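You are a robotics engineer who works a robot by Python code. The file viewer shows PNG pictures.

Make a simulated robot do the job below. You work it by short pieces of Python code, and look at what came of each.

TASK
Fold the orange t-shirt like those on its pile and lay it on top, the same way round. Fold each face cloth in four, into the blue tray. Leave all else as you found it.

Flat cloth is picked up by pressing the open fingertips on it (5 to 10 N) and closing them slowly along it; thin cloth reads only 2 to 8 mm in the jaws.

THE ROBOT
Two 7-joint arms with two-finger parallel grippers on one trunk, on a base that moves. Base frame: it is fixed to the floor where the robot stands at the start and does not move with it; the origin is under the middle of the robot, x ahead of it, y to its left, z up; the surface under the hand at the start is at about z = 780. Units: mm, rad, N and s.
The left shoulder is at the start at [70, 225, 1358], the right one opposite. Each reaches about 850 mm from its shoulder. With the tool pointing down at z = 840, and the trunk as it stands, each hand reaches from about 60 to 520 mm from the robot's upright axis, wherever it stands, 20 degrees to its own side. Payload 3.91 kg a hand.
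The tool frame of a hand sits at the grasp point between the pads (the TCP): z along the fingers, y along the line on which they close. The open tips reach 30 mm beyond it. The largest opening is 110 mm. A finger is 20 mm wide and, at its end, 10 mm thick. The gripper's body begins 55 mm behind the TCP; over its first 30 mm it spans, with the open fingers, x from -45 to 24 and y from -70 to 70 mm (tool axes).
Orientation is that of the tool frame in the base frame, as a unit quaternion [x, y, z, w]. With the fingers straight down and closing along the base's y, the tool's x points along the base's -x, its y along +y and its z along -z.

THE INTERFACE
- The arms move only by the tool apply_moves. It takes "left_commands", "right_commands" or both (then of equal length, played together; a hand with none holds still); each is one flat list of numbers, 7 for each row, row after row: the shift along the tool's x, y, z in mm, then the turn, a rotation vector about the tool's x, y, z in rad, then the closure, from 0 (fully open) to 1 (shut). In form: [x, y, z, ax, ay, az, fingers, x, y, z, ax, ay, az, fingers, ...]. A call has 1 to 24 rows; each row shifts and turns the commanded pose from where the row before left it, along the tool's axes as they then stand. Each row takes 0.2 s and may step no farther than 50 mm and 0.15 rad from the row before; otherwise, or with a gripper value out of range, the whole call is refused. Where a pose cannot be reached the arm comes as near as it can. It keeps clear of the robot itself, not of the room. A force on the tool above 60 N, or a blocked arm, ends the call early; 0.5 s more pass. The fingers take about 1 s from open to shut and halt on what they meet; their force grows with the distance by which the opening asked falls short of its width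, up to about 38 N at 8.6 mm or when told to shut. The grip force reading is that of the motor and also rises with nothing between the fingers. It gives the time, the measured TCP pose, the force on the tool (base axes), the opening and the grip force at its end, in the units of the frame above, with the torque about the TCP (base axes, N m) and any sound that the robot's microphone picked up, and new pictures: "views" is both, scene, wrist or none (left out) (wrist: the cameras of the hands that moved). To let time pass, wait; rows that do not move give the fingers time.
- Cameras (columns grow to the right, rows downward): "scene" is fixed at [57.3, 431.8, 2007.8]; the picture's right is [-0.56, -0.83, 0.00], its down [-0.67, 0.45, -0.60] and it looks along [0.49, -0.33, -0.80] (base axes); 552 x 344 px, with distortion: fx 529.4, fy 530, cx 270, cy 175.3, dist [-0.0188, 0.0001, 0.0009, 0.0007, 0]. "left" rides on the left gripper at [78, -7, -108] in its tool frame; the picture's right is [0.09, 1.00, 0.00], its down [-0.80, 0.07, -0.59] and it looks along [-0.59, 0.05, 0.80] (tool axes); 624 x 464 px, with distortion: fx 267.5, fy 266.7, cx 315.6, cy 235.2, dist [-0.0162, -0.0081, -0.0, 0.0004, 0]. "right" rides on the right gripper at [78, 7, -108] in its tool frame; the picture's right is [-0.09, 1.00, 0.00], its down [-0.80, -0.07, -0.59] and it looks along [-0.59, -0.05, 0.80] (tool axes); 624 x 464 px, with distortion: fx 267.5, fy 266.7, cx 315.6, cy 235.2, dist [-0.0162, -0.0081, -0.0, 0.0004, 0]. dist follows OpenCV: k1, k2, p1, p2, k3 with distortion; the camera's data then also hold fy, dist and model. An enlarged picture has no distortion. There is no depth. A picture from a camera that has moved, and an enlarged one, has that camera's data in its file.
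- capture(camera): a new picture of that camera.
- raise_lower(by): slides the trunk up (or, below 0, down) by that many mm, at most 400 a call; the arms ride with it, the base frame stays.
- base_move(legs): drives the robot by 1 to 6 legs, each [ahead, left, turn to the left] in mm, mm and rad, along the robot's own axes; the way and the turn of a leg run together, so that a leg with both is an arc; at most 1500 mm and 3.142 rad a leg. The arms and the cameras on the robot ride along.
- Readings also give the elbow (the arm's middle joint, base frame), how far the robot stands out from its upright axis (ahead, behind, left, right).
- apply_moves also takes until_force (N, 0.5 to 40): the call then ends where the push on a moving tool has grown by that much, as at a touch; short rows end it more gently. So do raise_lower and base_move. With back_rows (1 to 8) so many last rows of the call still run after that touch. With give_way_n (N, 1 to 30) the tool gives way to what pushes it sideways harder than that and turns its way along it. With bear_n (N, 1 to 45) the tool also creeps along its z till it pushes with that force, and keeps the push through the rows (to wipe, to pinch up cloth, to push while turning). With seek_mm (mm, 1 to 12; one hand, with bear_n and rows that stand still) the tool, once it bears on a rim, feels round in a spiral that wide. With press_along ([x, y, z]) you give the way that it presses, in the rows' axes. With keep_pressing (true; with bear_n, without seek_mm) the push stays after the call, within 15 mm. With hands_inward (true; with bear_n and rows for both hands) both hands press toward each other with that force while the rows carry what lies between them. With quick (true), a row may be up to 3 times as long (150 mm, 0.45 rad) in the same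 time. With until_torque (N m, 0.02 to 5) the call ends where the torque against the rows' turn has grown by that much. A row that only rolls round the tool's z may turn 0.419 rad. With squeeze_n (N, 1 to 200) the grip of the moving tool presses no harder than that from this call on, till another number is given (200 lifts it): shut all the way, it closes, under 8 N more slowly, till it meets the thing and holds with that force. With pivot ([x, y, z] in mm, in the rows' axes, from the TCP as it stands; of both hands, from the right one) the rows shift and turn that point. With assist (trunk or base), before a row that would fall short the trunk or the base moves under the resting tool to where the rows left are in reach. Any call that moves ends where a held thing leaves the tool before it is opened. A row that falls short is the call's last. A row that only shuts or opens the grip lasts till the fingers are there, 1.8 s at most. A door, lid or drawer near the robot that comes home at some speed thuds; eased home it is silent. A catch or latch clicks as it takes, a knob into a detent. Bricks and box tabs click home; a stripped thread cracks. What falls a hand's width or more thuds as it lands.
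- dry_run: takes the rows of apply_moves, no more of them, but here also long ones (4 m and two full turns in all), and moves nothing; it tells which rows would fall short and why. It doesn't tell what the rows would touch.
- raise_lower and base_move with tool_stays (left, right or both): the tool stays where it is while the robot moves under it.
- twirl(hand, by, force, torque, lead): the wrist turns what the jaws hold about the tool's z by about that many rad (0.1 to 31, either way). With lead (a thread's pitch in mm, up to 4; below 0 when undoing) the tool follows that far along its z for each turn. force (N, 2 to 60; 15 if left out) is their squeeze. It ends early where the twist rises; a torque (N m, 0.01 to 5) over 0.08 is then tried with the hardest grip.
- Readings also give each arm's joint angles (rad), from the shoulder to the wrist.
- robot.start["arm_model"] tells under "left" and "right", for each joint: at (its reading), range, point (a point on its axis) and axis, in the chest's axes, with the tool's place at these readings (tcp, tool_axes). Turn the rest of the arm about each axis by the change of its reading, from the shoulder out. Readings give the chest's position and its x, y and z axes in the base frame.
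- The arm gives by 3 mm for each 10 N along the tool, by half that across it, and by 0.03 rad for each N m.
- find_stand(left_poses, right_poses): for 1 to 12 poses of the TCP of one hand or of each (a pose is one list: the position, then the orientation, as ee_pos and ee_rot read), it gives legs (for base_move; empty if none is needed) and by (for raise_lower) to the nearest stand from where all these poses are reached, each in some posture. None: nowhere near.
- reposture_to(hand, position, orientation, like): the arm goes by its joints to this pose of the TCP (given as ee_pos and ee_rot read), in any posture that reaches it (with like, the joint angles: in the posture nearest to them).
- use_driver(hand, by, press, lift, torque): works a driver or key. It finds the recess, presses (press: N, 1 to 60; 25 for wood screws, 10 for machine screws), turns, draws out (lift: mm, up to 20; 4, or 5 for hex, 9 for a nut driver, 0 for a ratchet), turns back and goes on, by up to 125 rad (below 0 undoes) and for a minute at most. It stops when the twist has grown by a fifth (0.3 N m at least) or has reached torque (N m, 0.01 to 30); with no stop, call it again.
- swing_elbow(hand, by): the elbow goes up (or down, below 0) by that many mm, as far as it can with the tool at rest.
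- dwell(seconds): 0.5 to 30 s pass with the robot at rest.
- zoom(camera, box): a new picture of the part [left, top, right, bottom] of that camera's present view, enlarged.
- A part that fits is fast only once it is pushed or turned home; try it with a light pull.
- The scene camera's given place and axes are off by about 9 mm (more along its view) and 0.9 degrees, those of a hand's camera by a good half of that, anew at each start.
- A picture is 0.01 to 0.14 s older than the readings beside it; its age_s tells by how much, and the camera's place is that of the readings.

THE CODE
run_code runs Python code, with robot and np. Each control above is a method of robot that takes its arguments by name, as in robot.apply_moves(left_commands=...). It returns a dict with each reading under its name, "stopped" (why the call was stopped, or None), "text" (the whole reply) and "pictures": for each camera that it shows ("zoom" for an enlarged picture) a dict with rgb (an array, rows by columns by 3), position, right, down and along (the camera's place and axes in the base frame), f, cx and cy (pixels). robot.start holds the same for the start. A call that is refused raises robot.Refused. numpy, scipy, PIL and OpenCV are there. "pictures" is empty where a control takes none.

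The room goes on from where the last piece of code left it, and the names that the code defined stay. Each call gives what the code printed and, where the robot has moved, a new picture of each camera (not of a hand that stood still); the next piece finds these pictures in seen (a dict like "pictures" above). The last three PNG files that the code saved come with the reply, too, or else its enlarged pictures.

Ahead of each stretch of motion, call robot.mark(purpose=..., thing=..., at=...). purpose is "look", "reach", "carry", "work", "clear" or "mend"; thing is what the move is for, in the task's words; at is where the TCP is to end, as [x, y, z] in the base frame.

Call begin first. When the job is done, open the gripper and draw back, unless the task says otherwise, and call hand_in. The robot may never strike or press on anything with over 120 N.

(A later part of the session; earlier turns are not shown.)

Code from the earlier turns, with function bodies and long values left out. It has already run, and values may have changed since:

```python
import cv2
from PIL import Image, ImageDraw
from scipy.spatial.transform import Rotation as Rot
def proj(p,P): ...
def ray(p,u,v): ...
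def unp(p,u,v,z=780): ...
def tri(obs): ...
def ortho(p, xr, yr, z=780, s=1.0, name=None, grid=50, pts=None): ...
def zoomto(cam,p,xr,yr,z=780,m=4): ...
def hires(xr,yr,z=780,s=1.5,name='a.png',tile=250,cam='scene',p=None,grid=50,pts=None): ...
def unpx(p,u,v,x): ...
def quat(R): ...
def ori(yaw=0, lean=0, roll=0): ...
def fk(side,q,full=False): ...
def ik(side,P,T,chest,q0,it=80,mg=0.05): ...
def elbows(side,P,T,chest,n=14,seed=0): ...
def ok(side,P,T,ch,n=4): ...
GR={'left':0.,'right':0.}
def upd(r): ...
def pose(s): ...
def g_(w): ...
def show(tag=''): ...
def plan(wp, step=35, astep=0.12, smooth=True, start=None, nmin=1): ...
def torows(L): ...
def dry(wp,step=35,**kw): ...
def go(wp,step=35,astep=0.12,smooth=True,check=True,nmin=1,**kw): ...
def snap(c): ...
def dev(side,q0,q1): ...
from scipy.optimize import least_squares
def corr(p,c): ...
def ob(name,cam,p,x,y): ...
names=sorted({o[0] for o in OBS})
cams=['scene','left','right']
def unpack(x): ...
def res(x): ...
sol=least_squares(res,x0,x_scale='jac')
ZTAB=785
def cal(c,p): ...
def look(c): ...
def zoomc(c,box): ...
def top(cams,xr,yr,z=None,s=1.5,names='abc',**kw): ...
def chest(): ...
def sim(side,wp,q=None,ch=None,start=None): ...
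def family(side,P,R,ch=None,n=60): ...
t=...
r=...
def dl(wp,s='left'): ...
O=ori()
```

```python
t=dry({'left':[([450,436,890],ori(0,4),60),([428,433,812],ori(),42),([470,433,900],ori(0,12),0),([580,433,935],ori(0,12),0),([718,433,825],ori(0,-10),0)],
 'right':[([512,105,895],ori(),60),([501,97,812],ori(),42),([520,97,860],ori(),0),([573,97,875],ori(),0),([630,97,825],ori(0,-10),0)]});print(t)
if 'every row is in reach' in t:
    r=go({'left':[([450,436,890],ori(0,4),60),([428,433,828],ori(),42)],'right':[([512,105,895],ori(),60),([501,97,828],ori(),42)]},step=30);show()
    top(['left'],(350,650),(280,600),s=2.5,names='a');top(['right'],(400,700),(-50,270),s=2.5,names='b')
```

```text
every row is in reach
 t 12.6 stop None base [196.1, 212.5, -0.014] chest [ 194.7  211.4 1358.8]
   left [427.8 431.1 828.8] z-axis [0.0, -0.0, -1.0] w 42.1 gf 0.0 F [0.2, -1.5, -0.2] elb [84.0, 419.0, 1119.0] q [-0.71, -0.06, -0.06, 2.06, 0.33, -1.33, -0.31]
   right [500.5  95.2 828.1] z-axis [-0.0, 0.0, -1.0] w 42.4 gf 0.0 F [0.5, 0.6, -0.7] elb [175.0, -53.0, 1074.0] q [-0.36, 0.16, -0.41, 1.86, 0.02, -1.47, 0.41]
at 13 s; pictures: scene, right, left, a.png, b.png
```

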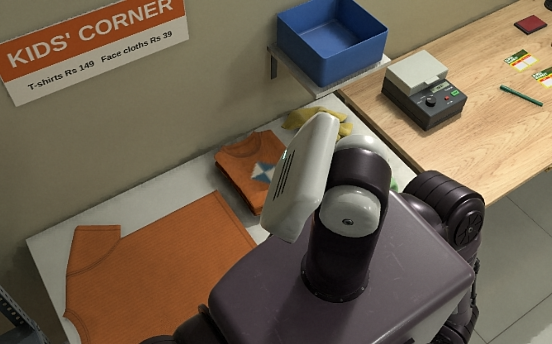

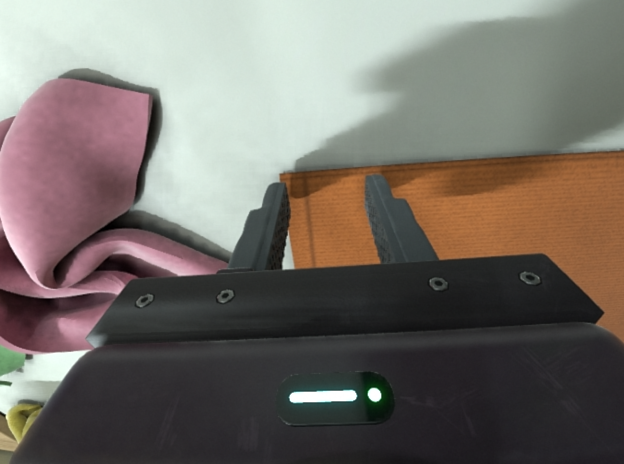

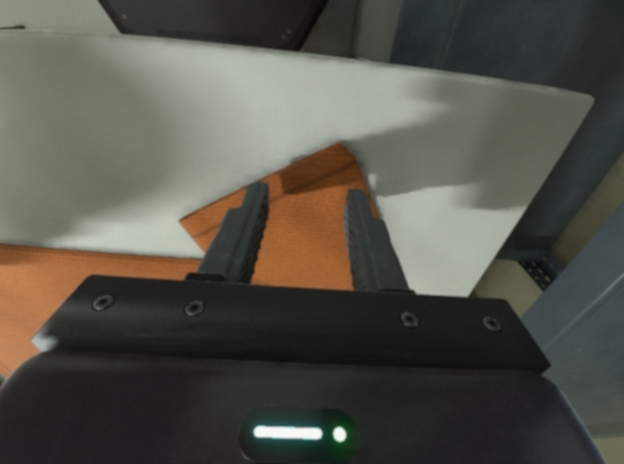

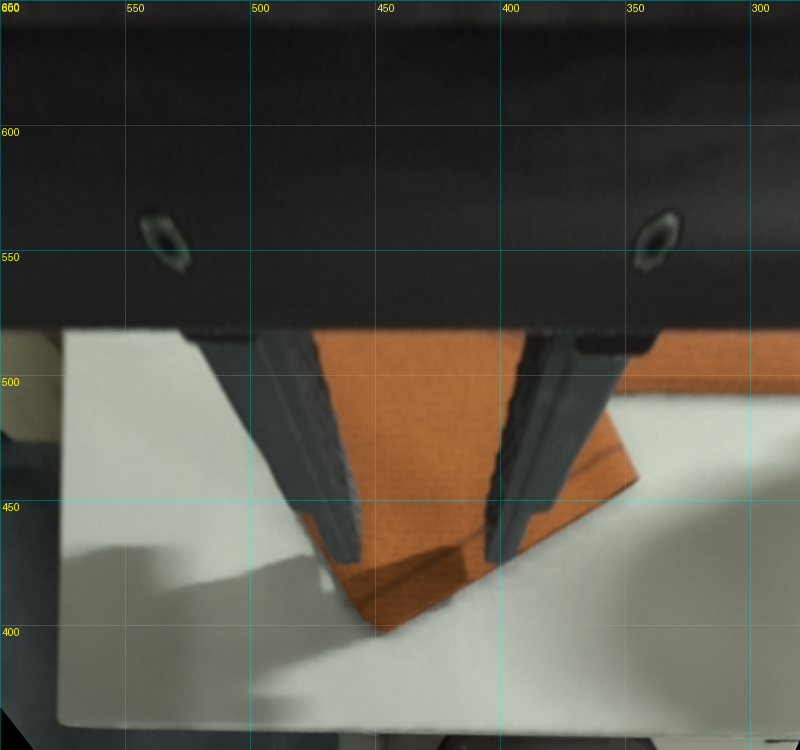

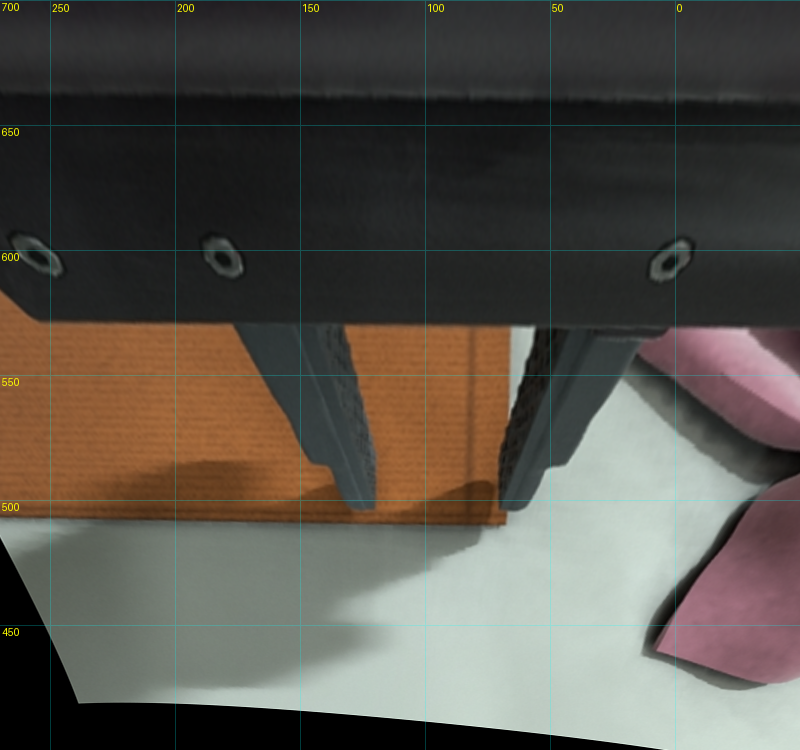

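```python
def pinch(sides,first=None,n=7,wait=5,nclose=8,drift=None,**kw):
    cm={}
    for s in sides:
        p,R=pose(s);g0=GR[s];d=R.T@np.array((first or {}).get(s,[0,0,0]),float);dd=R.T@np.array((drift or {}).get(s,[0,0,0]),float)/nclose
        rows=list(d)+[0,0,0,g0]+[0,0,0,0,0,0,g0]*wait
        for i in range(nclose): rows+=list(dd)+[0,0,0,g0+(1-g0)*(i+1)/nclose]
        rows+=[0,0,0,0,0,0,1]*2
        cm[s+'_commands']=[float(x) for x in rows];GR[s]=1.
    return upd(robot.apply_moves(**cm,bear_n=n,**kw))
robot.mark(purpose='reach',thing='orange t-shirt, near sleeve and hem',at=[428,433,813])
r=pinch(['left','right'],first={'left':[0,2,-8],'right':[1,6,-8]});show();print(r['text'][-200:])
zl=zoomc('left',[200,100,420,300]);zr=zoomc('right',[220,100,440,300])
```

```text
t 22.4 stop None base [196.1, 212.5, -0.014] chest [ 193.6  210.9 1358.9]
   left [428.5 432.6 812.1] z-axis [0.0, 0.0, -1.0] w 3.4 gf 38.5 F [0.3, -3.4, 6.6] elb [90.0, 412.0, 1116.0] q [-0.69, -0.08, -0.03, 2.0, 0.31, -1.3, -0.32]
   right [502.  101.2 812.6] z-axis [0.01, 0.0, -1.0] w 6.8 gf 4.5 F [-0.5, -0.8, 9.6] elb [182.0, -52.0, 1072.0] q [-0.33, 0.16, -0.43, 1.8, 0.03, -1.43, 0.42]
 y, heading: [196.1, 212.5, -0.014]
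stands out: [360.0, 260.0, 280.0, 330.0]
chest position: [193.6, 210.9, 1358.9]
chest axes: [[1.0, -0.0049, -0.0003], [0.0049, 1.0, 0.0003], [0.0002, -0.0003, 1.0]]
at 22 s; pictures: scene, right, left, 084_zoom.png, 085_zoom.png
```

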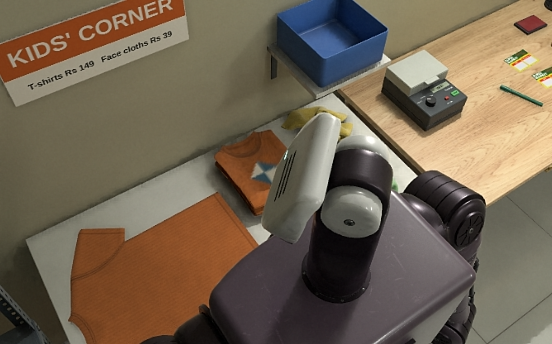

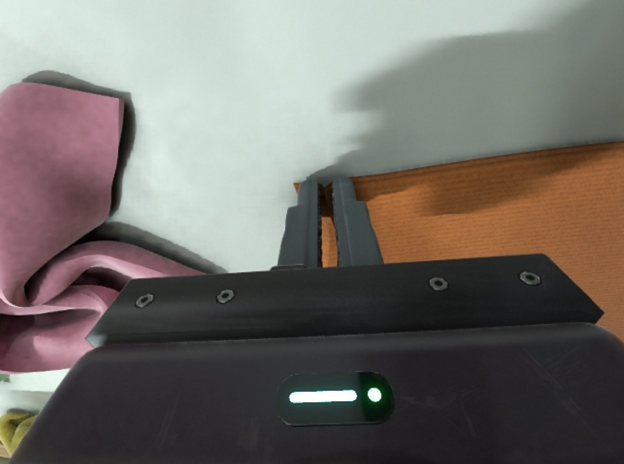

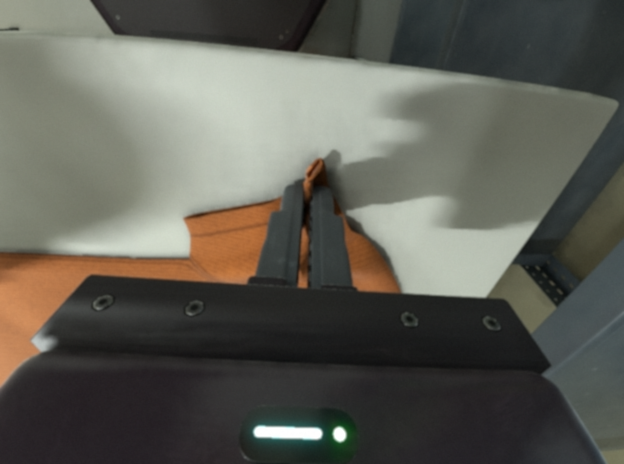

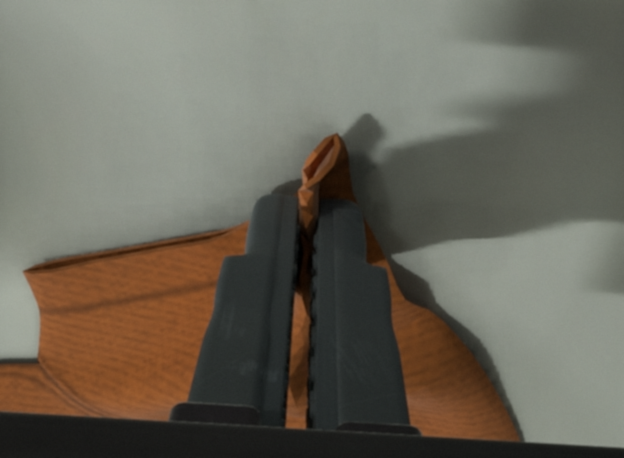

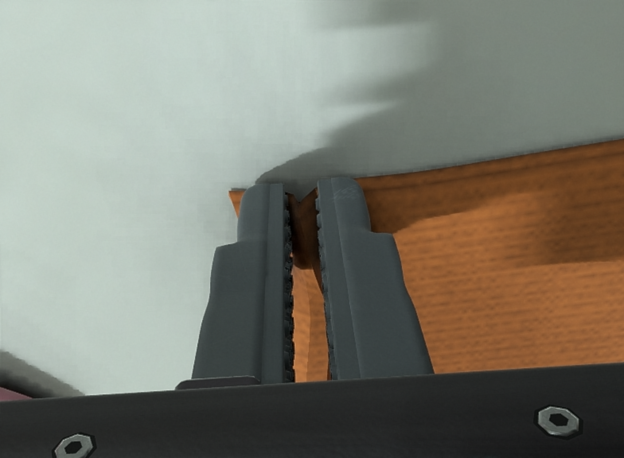

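```python
r=upd(robot.apply_moves(right_commands=[0,0,0,0,0,0,1]));show()
def hi(xr,yr,z=None,s=1.5,name='a.png',tile=300,cam='scene',grid=50,pts=None):
    z=z or ZTAB;p=look(cam)
    base=ortho(p,xr,yr,z,s); H,W=base.shape[:2]
    nx=int(np.ceil((xr[1]-xr[0])/tile));ny=int(np.ceil((yr[1]-yr[0])/tile))
    xs=np.linspace(xr[0],xr[1],nx+1);ys=np.linspace(yr[0],yr[1],ny+1)
    for i in range(nx):
        for j in range(ny):
            try: q=cal(cam,zoomto(cam,p,xs[i:i+2],ys[j:j+2],z))
            except Exception as e: continue
            im=ortho(q,xr,yr,z,s)
            r0,r1=int((xr[1]-xs[i+1])*s),int((xr[1]-xs[i])*s);c0,c1=int((yr[1]-ys[j+1])*s),int((yr[1]-ys[j])*s)
            t=im[r0:r1,c0:c1];m=cv2.erode((t.sum(-1)>0).astype(np.uint8),np.ones((5,5)))>0;base[r0:r1,c0:c1][m]=t[m]
    I=Image.fromarray(base).convert('RGBA');O=Image.new('RGBA',I.size,(0,0,0,0));D=ImageDraw.Draw(O)
    if grid:
        for x in range(int(np.ceil(xr[0]/grid)*grid),int(xr[1])+1,grid):
            v=(xr[1]-x)*s;D.line([(0,v),(W,v)],fill=(0,255,255,50));D.text((2,v+1),str(x),fill=(255,0,0,255))
        for y in range(int(np.ceil(yr[0]/grid)*grid),int(yr[1])+1,grid):
            u=(yr[1]-y)*s;D.line([(u,0),(u,H)],fill=(0,255,255,50));D.text((u+2,2),str(y),fill=(255,0,0,255))
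    for q in (pts or []):
        u=(yr[1]-q[1])*s;v=(xr[1]-q[0])*s;D.ellipse([u-3,v-3,u+3,v+3],outline=(255,0,0,255))
    Image.alpha_composite(I,O).convert('RGB').save(name)
ZT_prior=(783.5,0.5)
sol=least_squares(res,sol.x,x_scale='jac');CAL,zt,hw,tz,Pt=unpack(sol.x);ZTAB=783
for c in cams:print(c,CAL[c][:3],np.degrees(CAL[c][3:]))
print({n:Pt[n][:2] for n in names})
hi((450,1020),(-50,620),pts=[Pt[n] for n in names],tile=350)
```

```text
t 22.7 stop None base [196.1, 212.5, -0.014] chest [ 193.5  210.9 1358.9]
   left [428.5 432.6 812.1] z-axis [0.0, 0.0, -1.0] w 3.4 gf 37.5 F [0.1, -3.3, 7.4] elb [90.0, 412.0, 1116.0] q [-0.69, -0.08, -0.03, 2.0, 0.31, -1.3, -0.32]
   right [502.  101.2 812.6] z-axis [0.01, 0.0, -1.0] w 6.8 gf 5.1 F [-0.1, -0.7, 8.6] elb [182.0, -52.0, 1072.0] q [-0.33, 0.16, -0.43, 1.8, 0.03, -1.43, 0.42]
scene [ 1.1 -1.1 -1.1] [ 0.2  0.5 -0.1]
left [ 4.9 -1.5  2.5] [-0.3  0.1  0.3]
right [-5.2  4.7  2. ] [ 0.5 -0.5  0.1]
{'_green': array([ 646.3, -232.6]), '_pink': array([561.3,  23.7]), '_pinkN': array([443.2,  10.1]), '_yel': array([ 777.1, -287.6]), 'armF': array([857.3, 352.4]), 'armN': array([494.9, 359.4]), 'hemF': array([850. ,  58.2]), 'hemN': array([490.1,  66.9]), 'neckN': array([621.4, 565.8]), 'seamF': array([832.8, 514.5]), 'seamN': array([526.4, 523.2]), 'slvFb': array([898., 338.]), 'slvFt': array([960.3, 434.2]), 'slvNb': array([455.8, 347.8]), 'slvNt': array([396.8, 448.3])}
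at 23 s; pictures: scene, a.png
```

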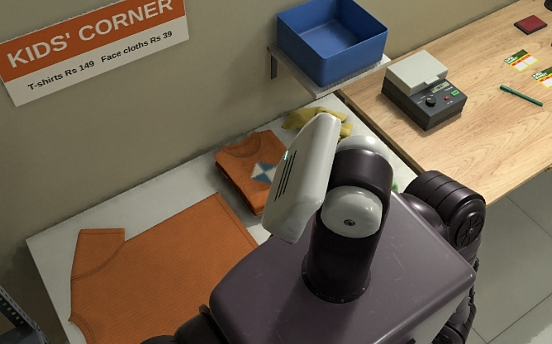

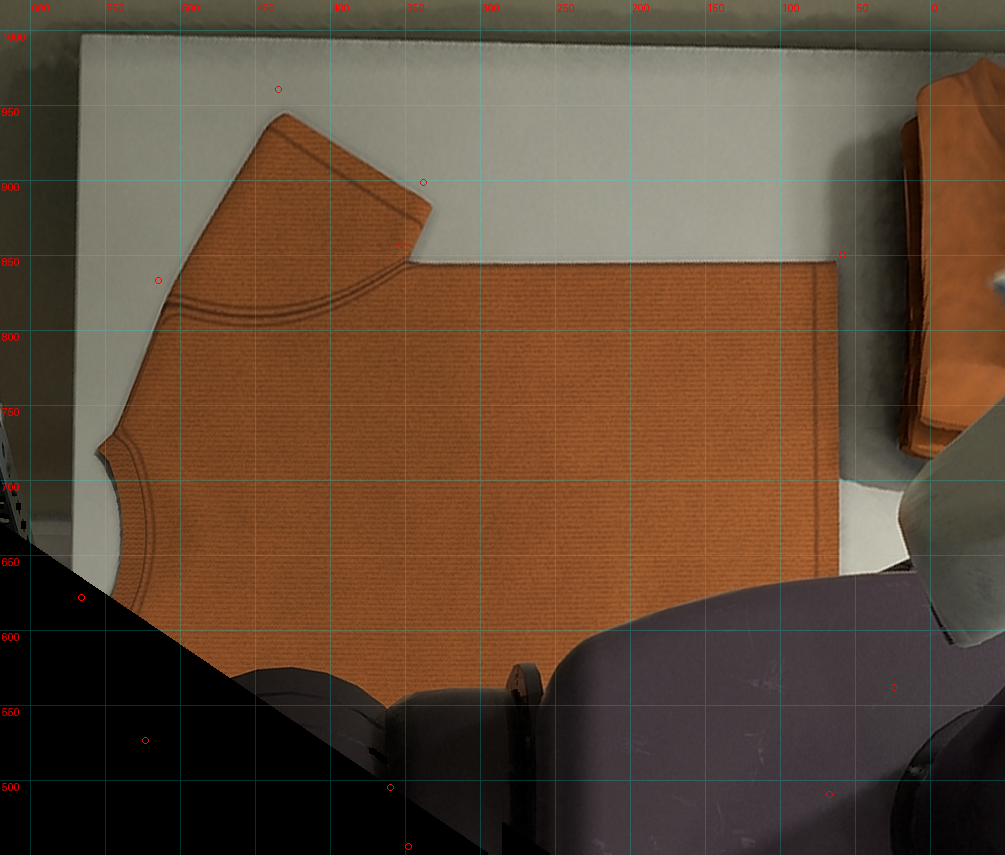

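```python
def arc(p0,p1,h,ths,Rf):
    p0=np.array(p0,float);p1=np.array(p1,float);out=[]
    for th in ths:
        u=(1-np.cos(np.radians(th)))/2;p=p0+(p1-p0)*u;p[2]+=h*np.sin(np.radians(th));out.append((p,Rf(th),None))
    return out
RL=lambda th:ori(0,np.interp(th,[0,45,100,180],[0,10,10,-12]));RR=lambda th:ori(0,np.interp(th,[0,60,180],[0,0,-15]))
AL=([428.5,433,812],[707,433,824],100);AR=([502,101,812],[626,99,824],46)
ths=[15,35,55,75,95]
robot.mark(purpose='work',thing='orange t-shirt, fold near side in',at=[707,433,824])
r=go({'left':arc(*AL,ths,RL),'right':arc(*AR,ths,RR)},step=20);show()
```

```text
t 26.1 stop None base [196.1, 212.5, -0.014] chest [ 196.   211.8 1358.8]
   left [580.3 434.6 914.5] z-axis [0.17, 0.0, -0.99] w 3.4 gf 38.2 F [-0.5, -4.8, -3.5] elb [190.0, 448.0, 1068.0] q [-0.32, 0.04, -0.09, 2.04, 0.35, -1.55, -0.24]
   right [570.1 100.1 860.3] z-axis [-0.08, 0.0, -1.0] w 3.1 gf 38.2 F [-0.4, 0.5, -0.1] elb [241.0, -13.0, 1059.0] q [-0.13, 0.02, -0.32, 1.74, -0.01, -1.68, 0.32]
at 26 s; pictures: scene, right, left
```

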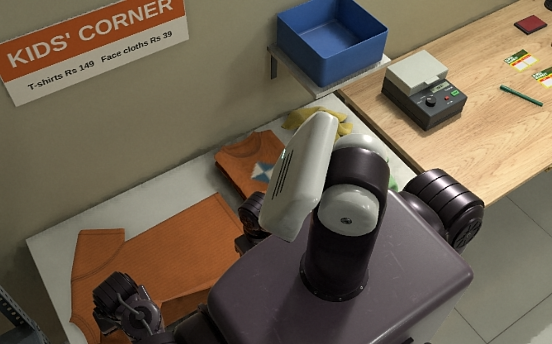

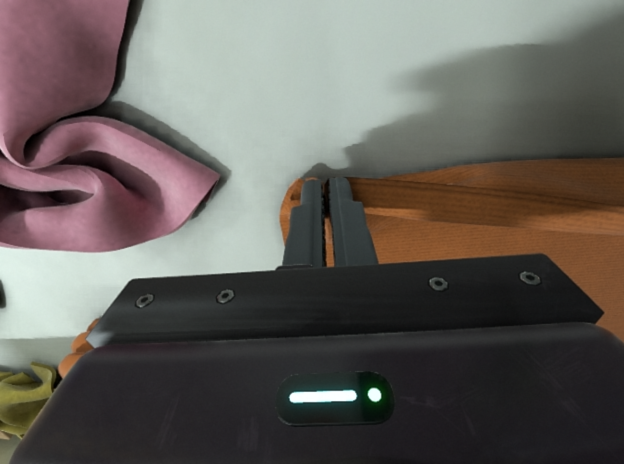

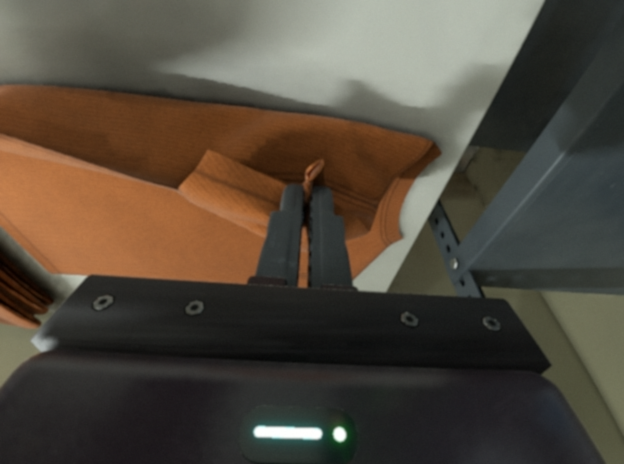

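```python
ths=[115,135,155,180]
r=go({'left':arc(*AL,ths,RL),'right':arc(*AR,ths,RR)},step=20);show()
top(['left'],(480,880),(200,620),s=2,names='a');top(['right'],(480,880),(-50,370),s=2,names='b')
hi((450,1020),(-50,620),name='c.png',tile=350)
```

```text
t 29.8 stop None base [196.1, 212.5, -0.014] chest [ 198.6  212.  1358.1]
   left [706.6 433.7 824.2] z-axis [-0.21, 0.0, -0.98] w 3.4 gf 38.1 F [-0.2, -3.3, -2.0] elb [392.0, 441.0, 1086.0] q [0.37, 0.01, 0.05, 1.04, -0.34, -1.62, 0.29]
   right [626.3  99.  824.4] z-axis [-0.26, -0.0, -0.97] w 3.1 gf 38.0 F [0.7, 2.3, 0.7] elb [325.0, 19.0, 1066.0] q [0.15, -0.1, -0.18, 1.31, -0.15, -1.72, 0.34]
at 30 s; pictures: scene, right, left, a.png, b.png, c.png
```

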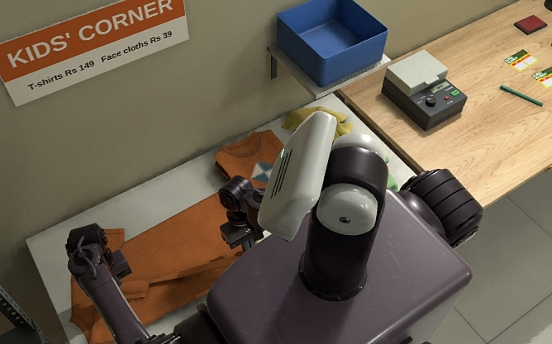

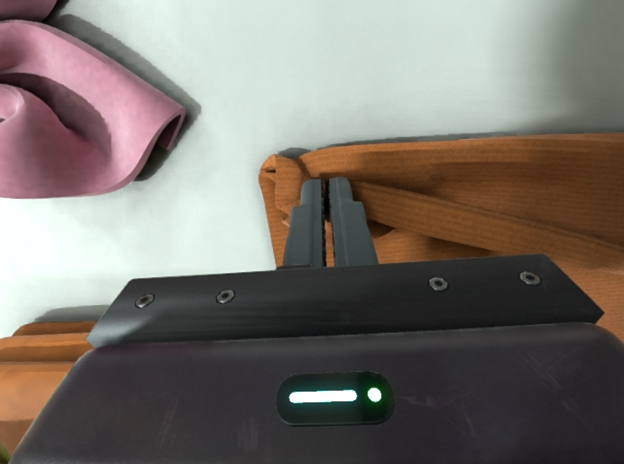

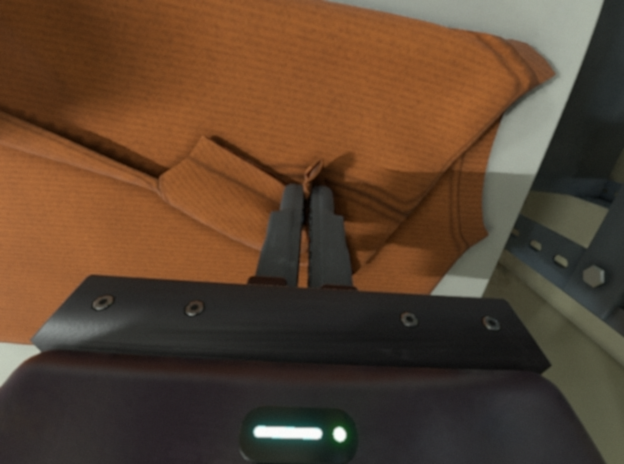

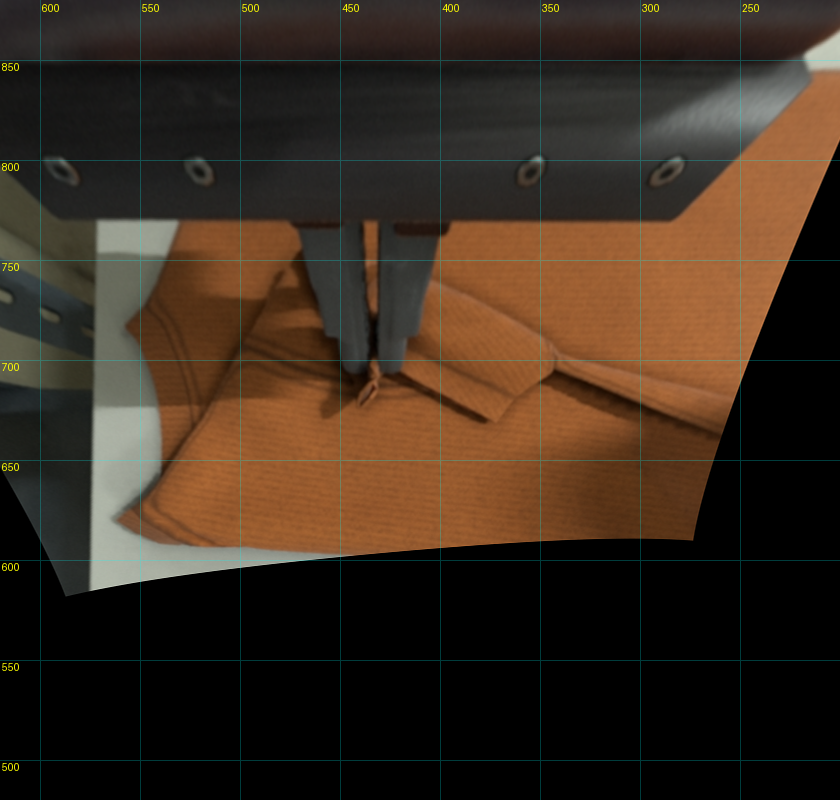

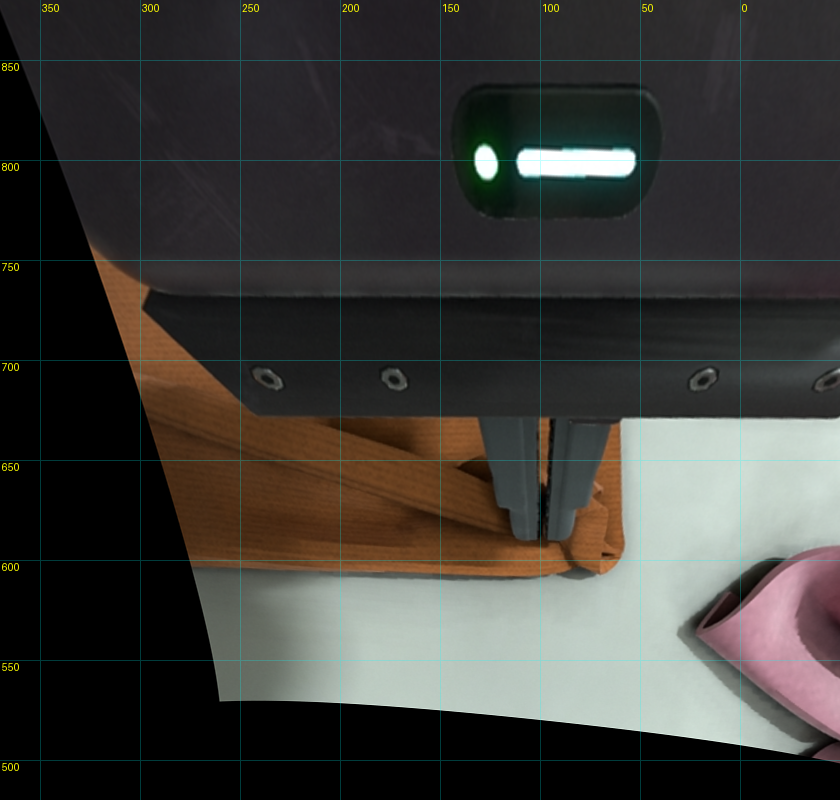

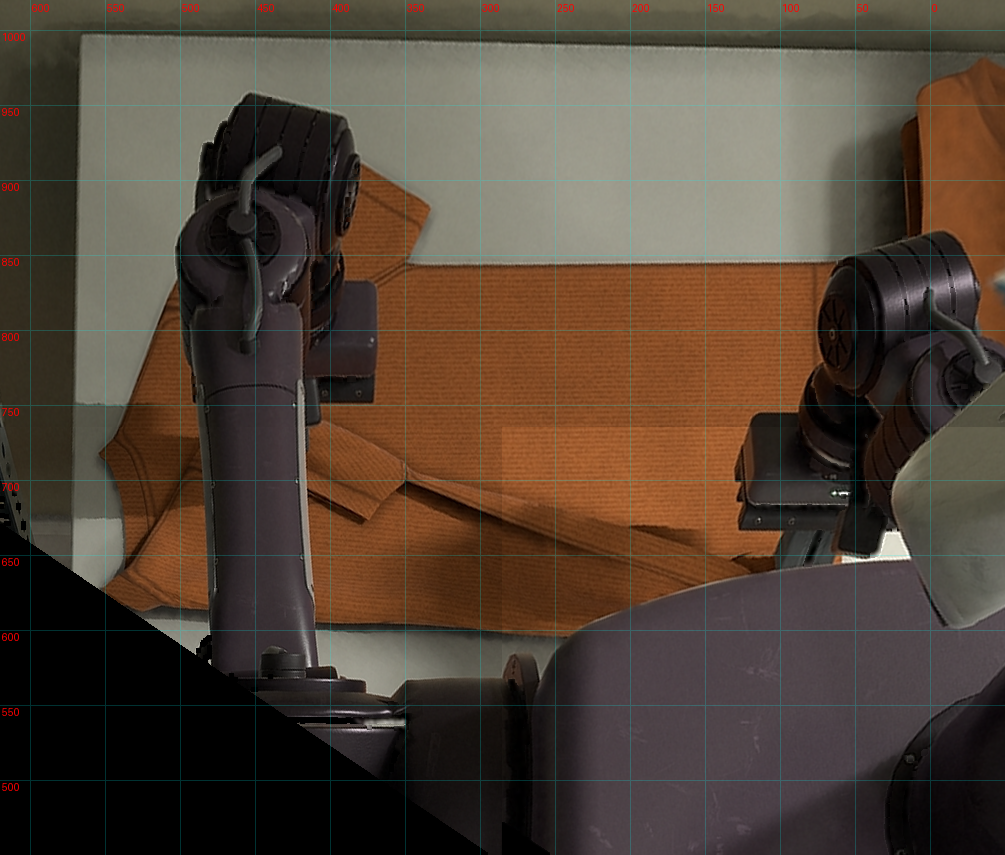

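```python
for l in (-45,-40,-35,-30,-25):
    wp={'left':[([685,433,850],ori(0,(l-12)/2),None),([665,433,858],ori(0,l),None)],'right':[([612,100,838],ori(0,(l-15)/2),None),([603,100,840],ori(0,l),None)]}
    t=dry(wp,step=20);print(l,t[:200])
    if 'every row is in reach' in t:break
robot.mark(purpose='mend',thing='orange t-shirt, near fold line',at=[665,433,858])
r=go(wp,step=15,astep=.08);show()
top(['left'],(480,880),(200,620),s=2,names='a');top(['right'],(480,880),(-50,370),s=2,names='b')
hi((450,1020),(-50,620),name='c.png',tile=350)
```

```text
-45 right hand would fall short: row 2, 3, 4, 5 (row 2: the arm would meet the robot's body; short by 7.0 mm and 0.105 rad; another posture of the arm reaches the last pose; with assist the robot looks fo
-40 right hand would fall short: row 2, 3, 4, 5 (row 2: the arm would meet the robot's body; short by 6.0 mm and 0.07 rad; the last pose is in reach with the trunk moved by -50.0 mm; with assist the robot
-35 right hand would fall short: row 2, 3, 4 (row 2: the arm would meet the robot's body; short by 7.0 mm and 0.07 rad; another posture of the arm reaches the last pose; with assist the robot looks for a 
-30 right hand would fall short: row 2, 3 (row 2: the arm would meet the robot's body; short by 7.0 mm and 0.07 rad; another posture of the arm reaches the last pose; with assist the robot looks for a pla
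-25 right hand would fall short: row 1, 2, 3 (row 1: the arm would meet the robot's body; short by 11.0 mm and 0.035 rad; another posture of the arm reaches the last pose; with assist the robot looks for 
Traceback (most recent call last):
  File "code29", line 7, in <module>
    r=go(wp,step=15,astep=.08);show()
  File "code9", line 49, in go
    if 'every row is in reach' not in t: raise RuntimeError('dry run: '+t)
                                         ^^^^^^^^^^^^^^^^^^^^^^^^^^^^^^^^^
RuntimeError: dry run: right hand would fall short: row 3, 4 (row 3: the arm would meet the robot's body; short by 5.0 mm and 0.035 rad; another posture of the arm reaches the last pose; with assist the robot looks for a place from which the rows are in reach)
at 30 s; pictures: scene
```

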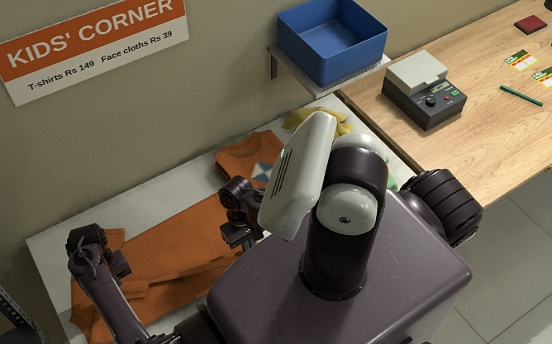

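```python
for yaw in (-15,-25,-35,-45):
  for l in (-40,-32,-25):
    Rr=Rot.from_euler('y',-l,degrees=True).as_matrix()@ori(yaw);Rm=Rot.from_euler('y',17,degrees=True).as_matrix()@ori(yaw*.8)
    t=dry({'right':[([618,100,830],Rm,None),([603,100,840],Rr,None)]},step=20);print(yaw,l,t[:140])
print(dry({'left':[([685,433,850],ori(0,-26),None),([665,433,858],ori(0,-40),None)]},step=20))
```

```text
-15 -40 right hand would fall short: row 5, 6 (row 5: the arm would meet the robot's body; short by 4.0 mm and 0.105 rad; the last pose is in reach 
-15 -32 right hand would fall short: row 4 (row 4: the arm would meet the robot's body; short by 9.0 mm and 0.122 rad; another posture of the arm re
-15 -25 every row is in reach
-25 -40 right hand would fall short: row 7 (row 7: the arm would meet the robot's body; short by 4.0 mm and 0.087 rad; the last pose is in reach wit
-25 -32 every row is in reach
-25 -25 every row is in reach
-35 -40 every row is in reach
-35 -32 every row is in reach
-35 -25 every row is in reach
-45 -40 every row is in reach
-45 -32 every row is in reach
-45 -25 every row is in reach
every row is in reach
at 30 s; pictures: scene
```

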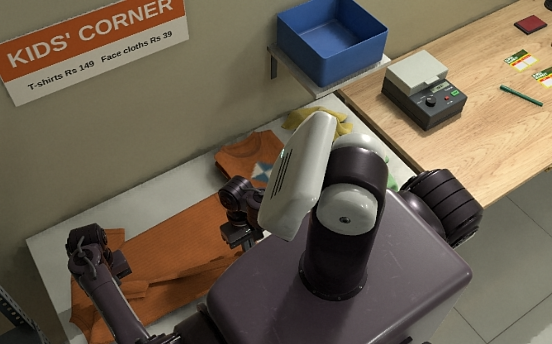

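```python
Ry=lambda l:Rot.from_euler('y',-l,degrees=True).as_matrix()
wp={'left':[([688,433,848],ori(0,-26),None),([665,433,858],ori(0,-40),None)],'right':[([618,100,832],Ry(-17)@ori(-20),None),([603,100,840],Ry(-32)@ori(-25),None)]}
robot.mark(purpose='mend',thing='orange t-shirt, near fold line',at=[665,433,858])
r=go(wp,step=15,astep=.08);show()
top(['left'],(480,880),(200,620),s=2,names='a');top(['right'],(480,880),(-50,370),s=2,names='b')
hi((450,1020),(-50,620),name='c.png',tile=350)
```

```text
t 33.7 stop None base [196.1, 212.5, -0.014] chest [ 199.   212.2 1358.8]
   left [666.8 433.3 856.7] z-axis [-0.64, -0.0, -0.77] w 3.4 gf 37.8 F [0.2, -1.5, -2.0] elb [497.0, 459.0, 1170.0] q [0.82, 0.06, 0.29, 0.24, -1.0, -1.91, 0.9]
   right [601.6  99.8 839.8] z-axis [-0.53, 0.0, -0.85] w 3.1 gf 37.7 F [-0.1, 1.8, 0.6] elb [351.0, 30.0, 1075.0] q [0.24, -0.14, -0.16, 1.17, 0.05, -1.97, 0.58]
at 34 s; pictures: scene, right, left, a.png, b.png, c.png
```

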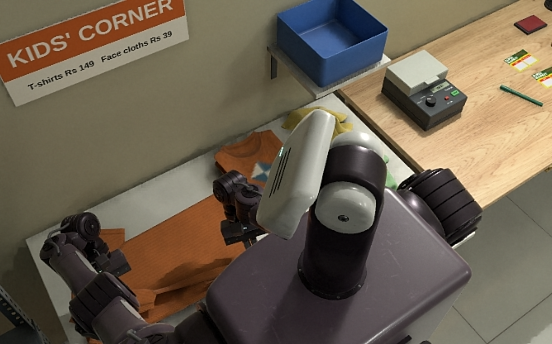

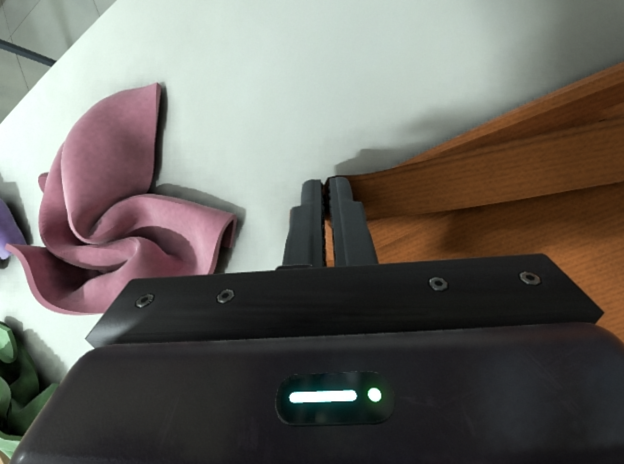

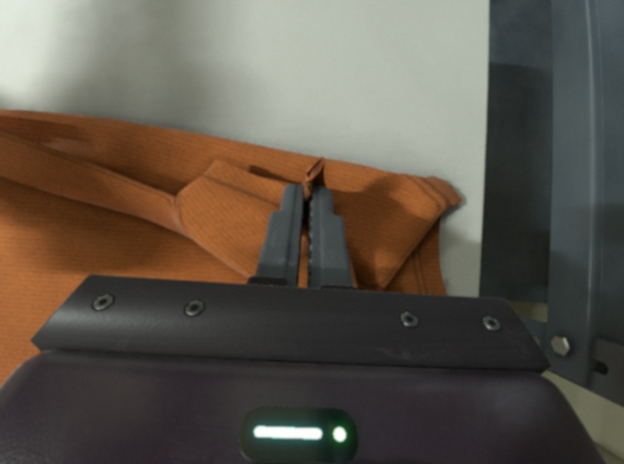

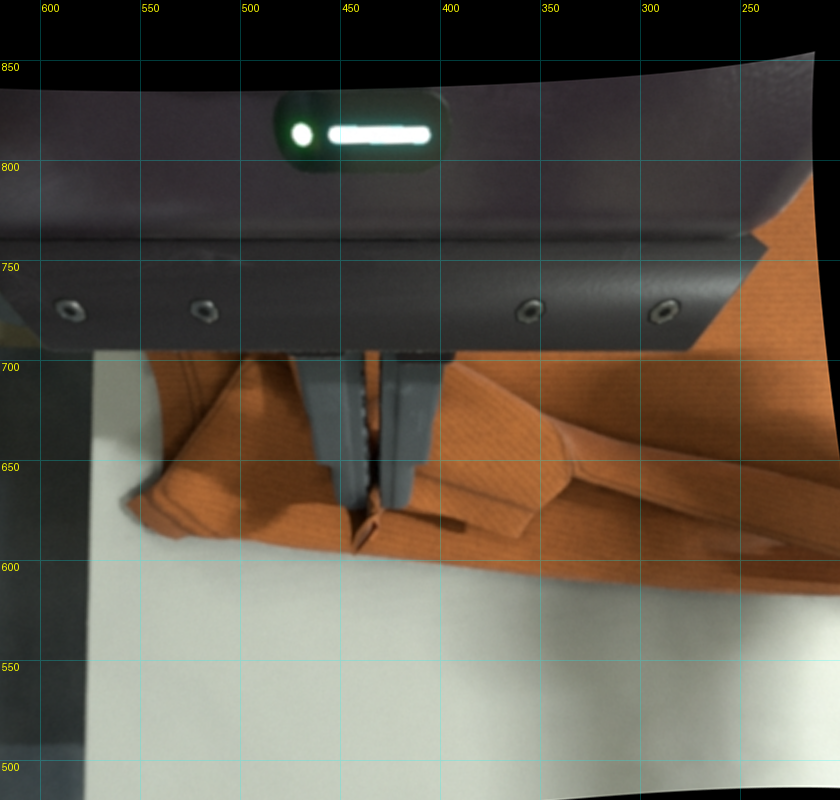

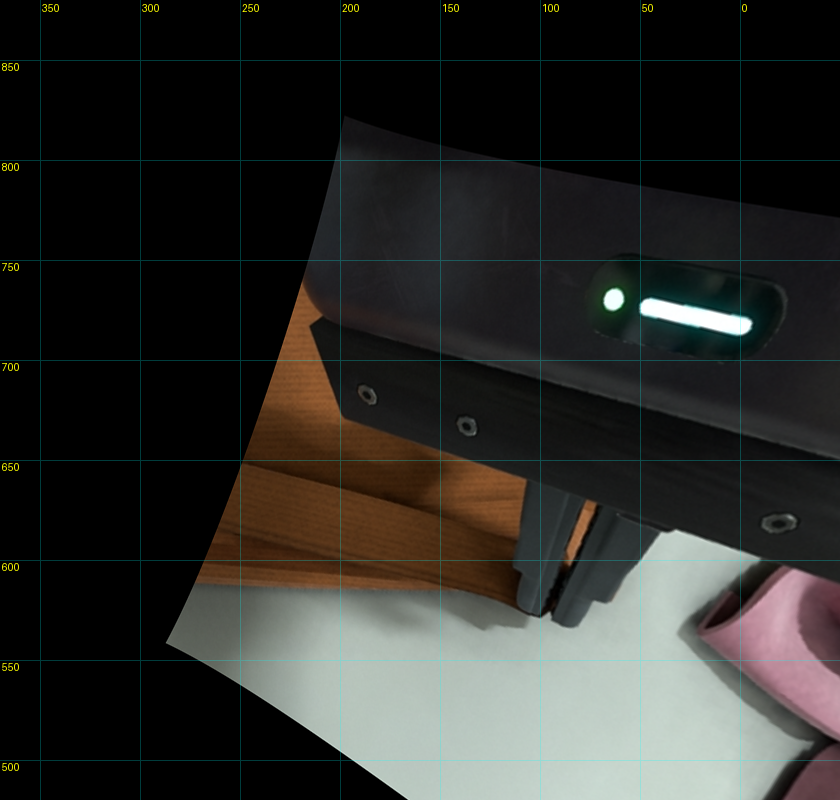

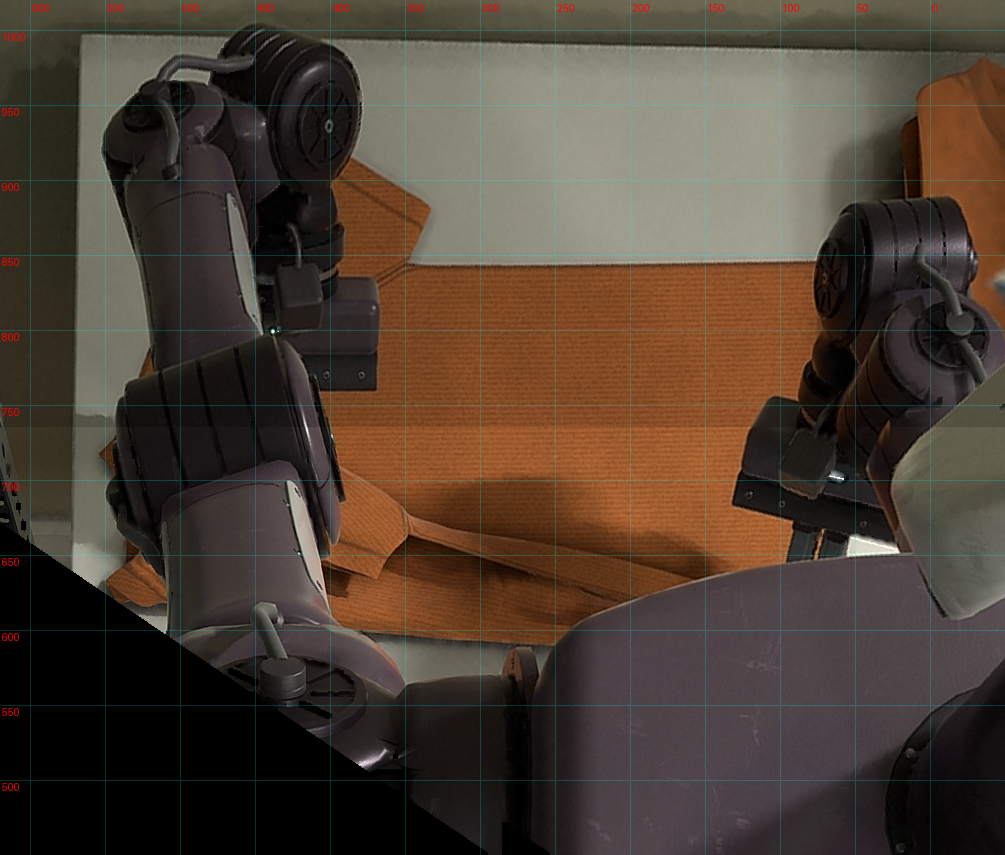

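```python
wp={'left':[([615,433,905],ori(0,-15),None),([560,433,925],ori(0,5),None)],'right':[([580,100,853],Ry(-20)@ori(-20),None),([555,100,858],Ry(-10)@ori(-12),None)]}
robot.mark(purpose='mend',thing='orange t-shirt, near fold line',at=[560,433,925])
r=go(wp,step=18,astep=.1);show()
top(['left'],(480,880),(200,620),s=2,names='a',z=792);top(['right'],(480,880),(-50,370),s=2,names='b',z=792)
hi((450,1020),(-50,620),name='c.png',tile=350)
```

```text
Traceback (most recent call last):
  File "code32", line 4, in <module>
    r=go(wp,step=18,astep=.1);show()
  File "code9", line 49, in go
    if 'every row is in reach' not in t: raise RuntimeError('dry run: '+t)
                                         ^^^^^^^^^^^^^^^^^^^^^^^^^^^^^^^^^
RuntimeError: dry run: left hand would fall short: row 2, 3, 4, 5, 6, 7, 8 (row 2: joint 5, 6 at its end (1 is at the shoulder); short by 18.0 mm and 0.105 rad; another posture of the arm reaches the last pose; with assist the robot looks for a place from which the rows are in reach)
at 34 s; pictures: scene
```

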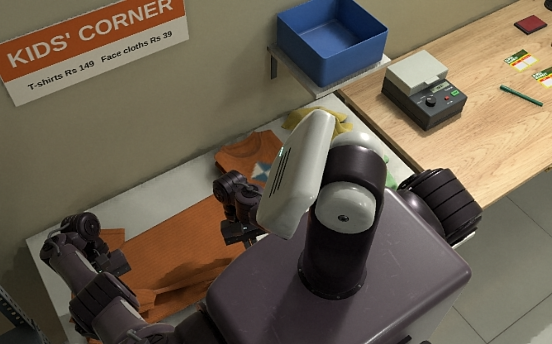

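```python
opts={'a':[([665,433,860],ori(0,-10),None),([615,433,905],ori(0,5),None),([560,433,925],ori(0,10),None)],
'b':[([675,433,855],ori(0,-10),None),([615,433,905],ori(0,10),None),([560,433,925],ori(0,15),None)],
'c':[([665,433,860],ori(-10,-10),None),([615,433,905],ori(-10,10),None),([560,433,925],ori(0,15),None)],
'd':[([665,433,860],ori(10,-10),None),([615,433,905],ori(20,5),None),([560,433,925],ori(20,10),None)]}
for k_,w in opts.items():
    print(k_,dry({'left':w+[([610,433,880],ori(0,5),None),([640,433,824],ori(0,-12),None)]},step=20)[:160])
for p,q,e,el in sim('left',opts['a']+[([610,433,880],ori(0,5),None),([640,433,824],ori(0,-12),None)])[::2]: print(p,np.round(q,2).tolist(),round(e),el)
```

```text
a left hand would fall short: row 3, 4, 5, 6, 7, 8, 9, 10, 11, 16, 17, 18 (row 3: joint 5, 6 at its end (1 is at the shoulder); short by 3.0 mm and 0.122 rad; ano
b every row is in reach
c left hand would fall short: row 3, 4, 5, 6, 7, 8, 9, 10, 11, 15, 16, 17, 18 (row 3: joint 5, 6 at its end (1 is at the shoulder); short by 3.0 mm and 0.122 rad;
d left hand would fall short: row 3, 4, 7, 9, 10, 11, 12, 13, 14, 15 (row 3: joint 5, 6 at its end (1 is at the shoulder); short by 3.0 mm and 0.122 rad; another 
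[666.8 433.3 856.7] [0.83, 0.06, 0.25, 0.24, -0.93, -1.88, 0.84] 0 [ 499.3  458.  1171.7]
[666.4 433.1 857.4] [0.68, -0.01, 0.47, 0.52, -1.47, -2.0, 1.25] 0 [ 469.4  442.6 1138.5]
[665.3 433.  859.4] [0.44, -0.1, 0.44, 1.01, -1.47, -1.91, 1.15] 0 [ 410.2  415.1 1096.6]
[655.4 433.  870.6] [0.29, -0.12, 0.4, 1.28, -1.47, -1.82, 1.12] 0 [ 370.7  406.9 1079.2]
[629.  433.  895.2] [0.14, -0.22, 0.45, 1.58, -1.47, -1.82, 1.03] 0 [ 326.3  378.3 1070.5]
[600.4 433.  911.5] [0.01, -0.27, 0.45, 1.8, -1.47, -1.77, 0.98] 0 [ 286.7  364.7 1067.9]
[566.9 433.  922.9] [-0.12, -0.31, 0.45, 1.97, -1.47, -1.72, 0.94] 0 [ 249.2  351.7 1071. ]
[564.2 433.  921.8] [-0.14, -0.29, 0.44, 1.98, -1.45, -1.69, 0.95] 0 [ 243.   357.4 1069.9]
[589.6 433.  900.8] [-0.06, -0.18, 0.37, 1.82, -1.43, -1.67, 1.03] 0 [ 266.   389.3 1062.4]
[612.9 433.  876.1] [0.02, -0.06, 0.27, 1.63, -1.38, -1.62, 1.1] 0 [ 292.2  423.1 1060.3]
[628.1 433.  851.5] [0.15, -0.06, 0.29, 1.4, -1.32, -1.69, 1.05] 0 [ 330.6  423.3 1066.2]
[640. 433. 824.] [0.28, 0.0, 0.23, 1.13, -1.23, -1.68, 1.03] 0 [ 368.4  440.1 1077. ]
at 34 s; pictures: scene
```

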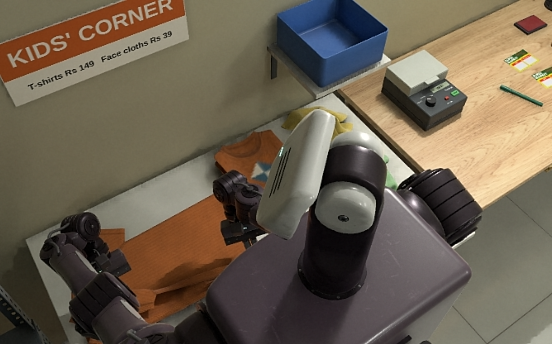

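```python
wp={'left':opts['b'],'right':[([603,100,842],Ry(-22)@ori(-22),None),([580,100,853],Ry(-15)@ori(-20),None),([555,100,858],Ry(-10)@ori(-12),None)]}
r=go(wp,step=20,astep=.1);show()
top(['left'],(480,880),(200,620),s=2,names='a',z=792);top(['right'],(480,880),(-50,370),s=2,names='b',z=792)
hi((450,1020),(-50,620),name='c.png',tile=350)
```

```text
t 37.8 stop None base [196.1, 212.5, -0.014] chest [ 196.   211.9 1357.6]
   left [557.4 432.3 927. ] z-axis [0.26, 0.0, -0.97] w 3.4 gf 37.8 F [-0.7, -2.8, -2.6] elb [187.0, 433.0, 1067.0] q [-0.32, -0.03, 0.23, 2.11, -1.17, -1.46, 0.96]
   right [554.8  99.5 858. ] z-axis [-0.17, -0.0, -0.99] w 3.1 gf 37.9 F [-0.3, 1.5, 0.5] elb [240.0, -4.0, 1058.0] q [-0.14, -0.01, -0.3, 1.72, -0.02, -1.76, 0.53]
at 38 s; pictures: scene, right, left, a.png, b.png, c.png
```

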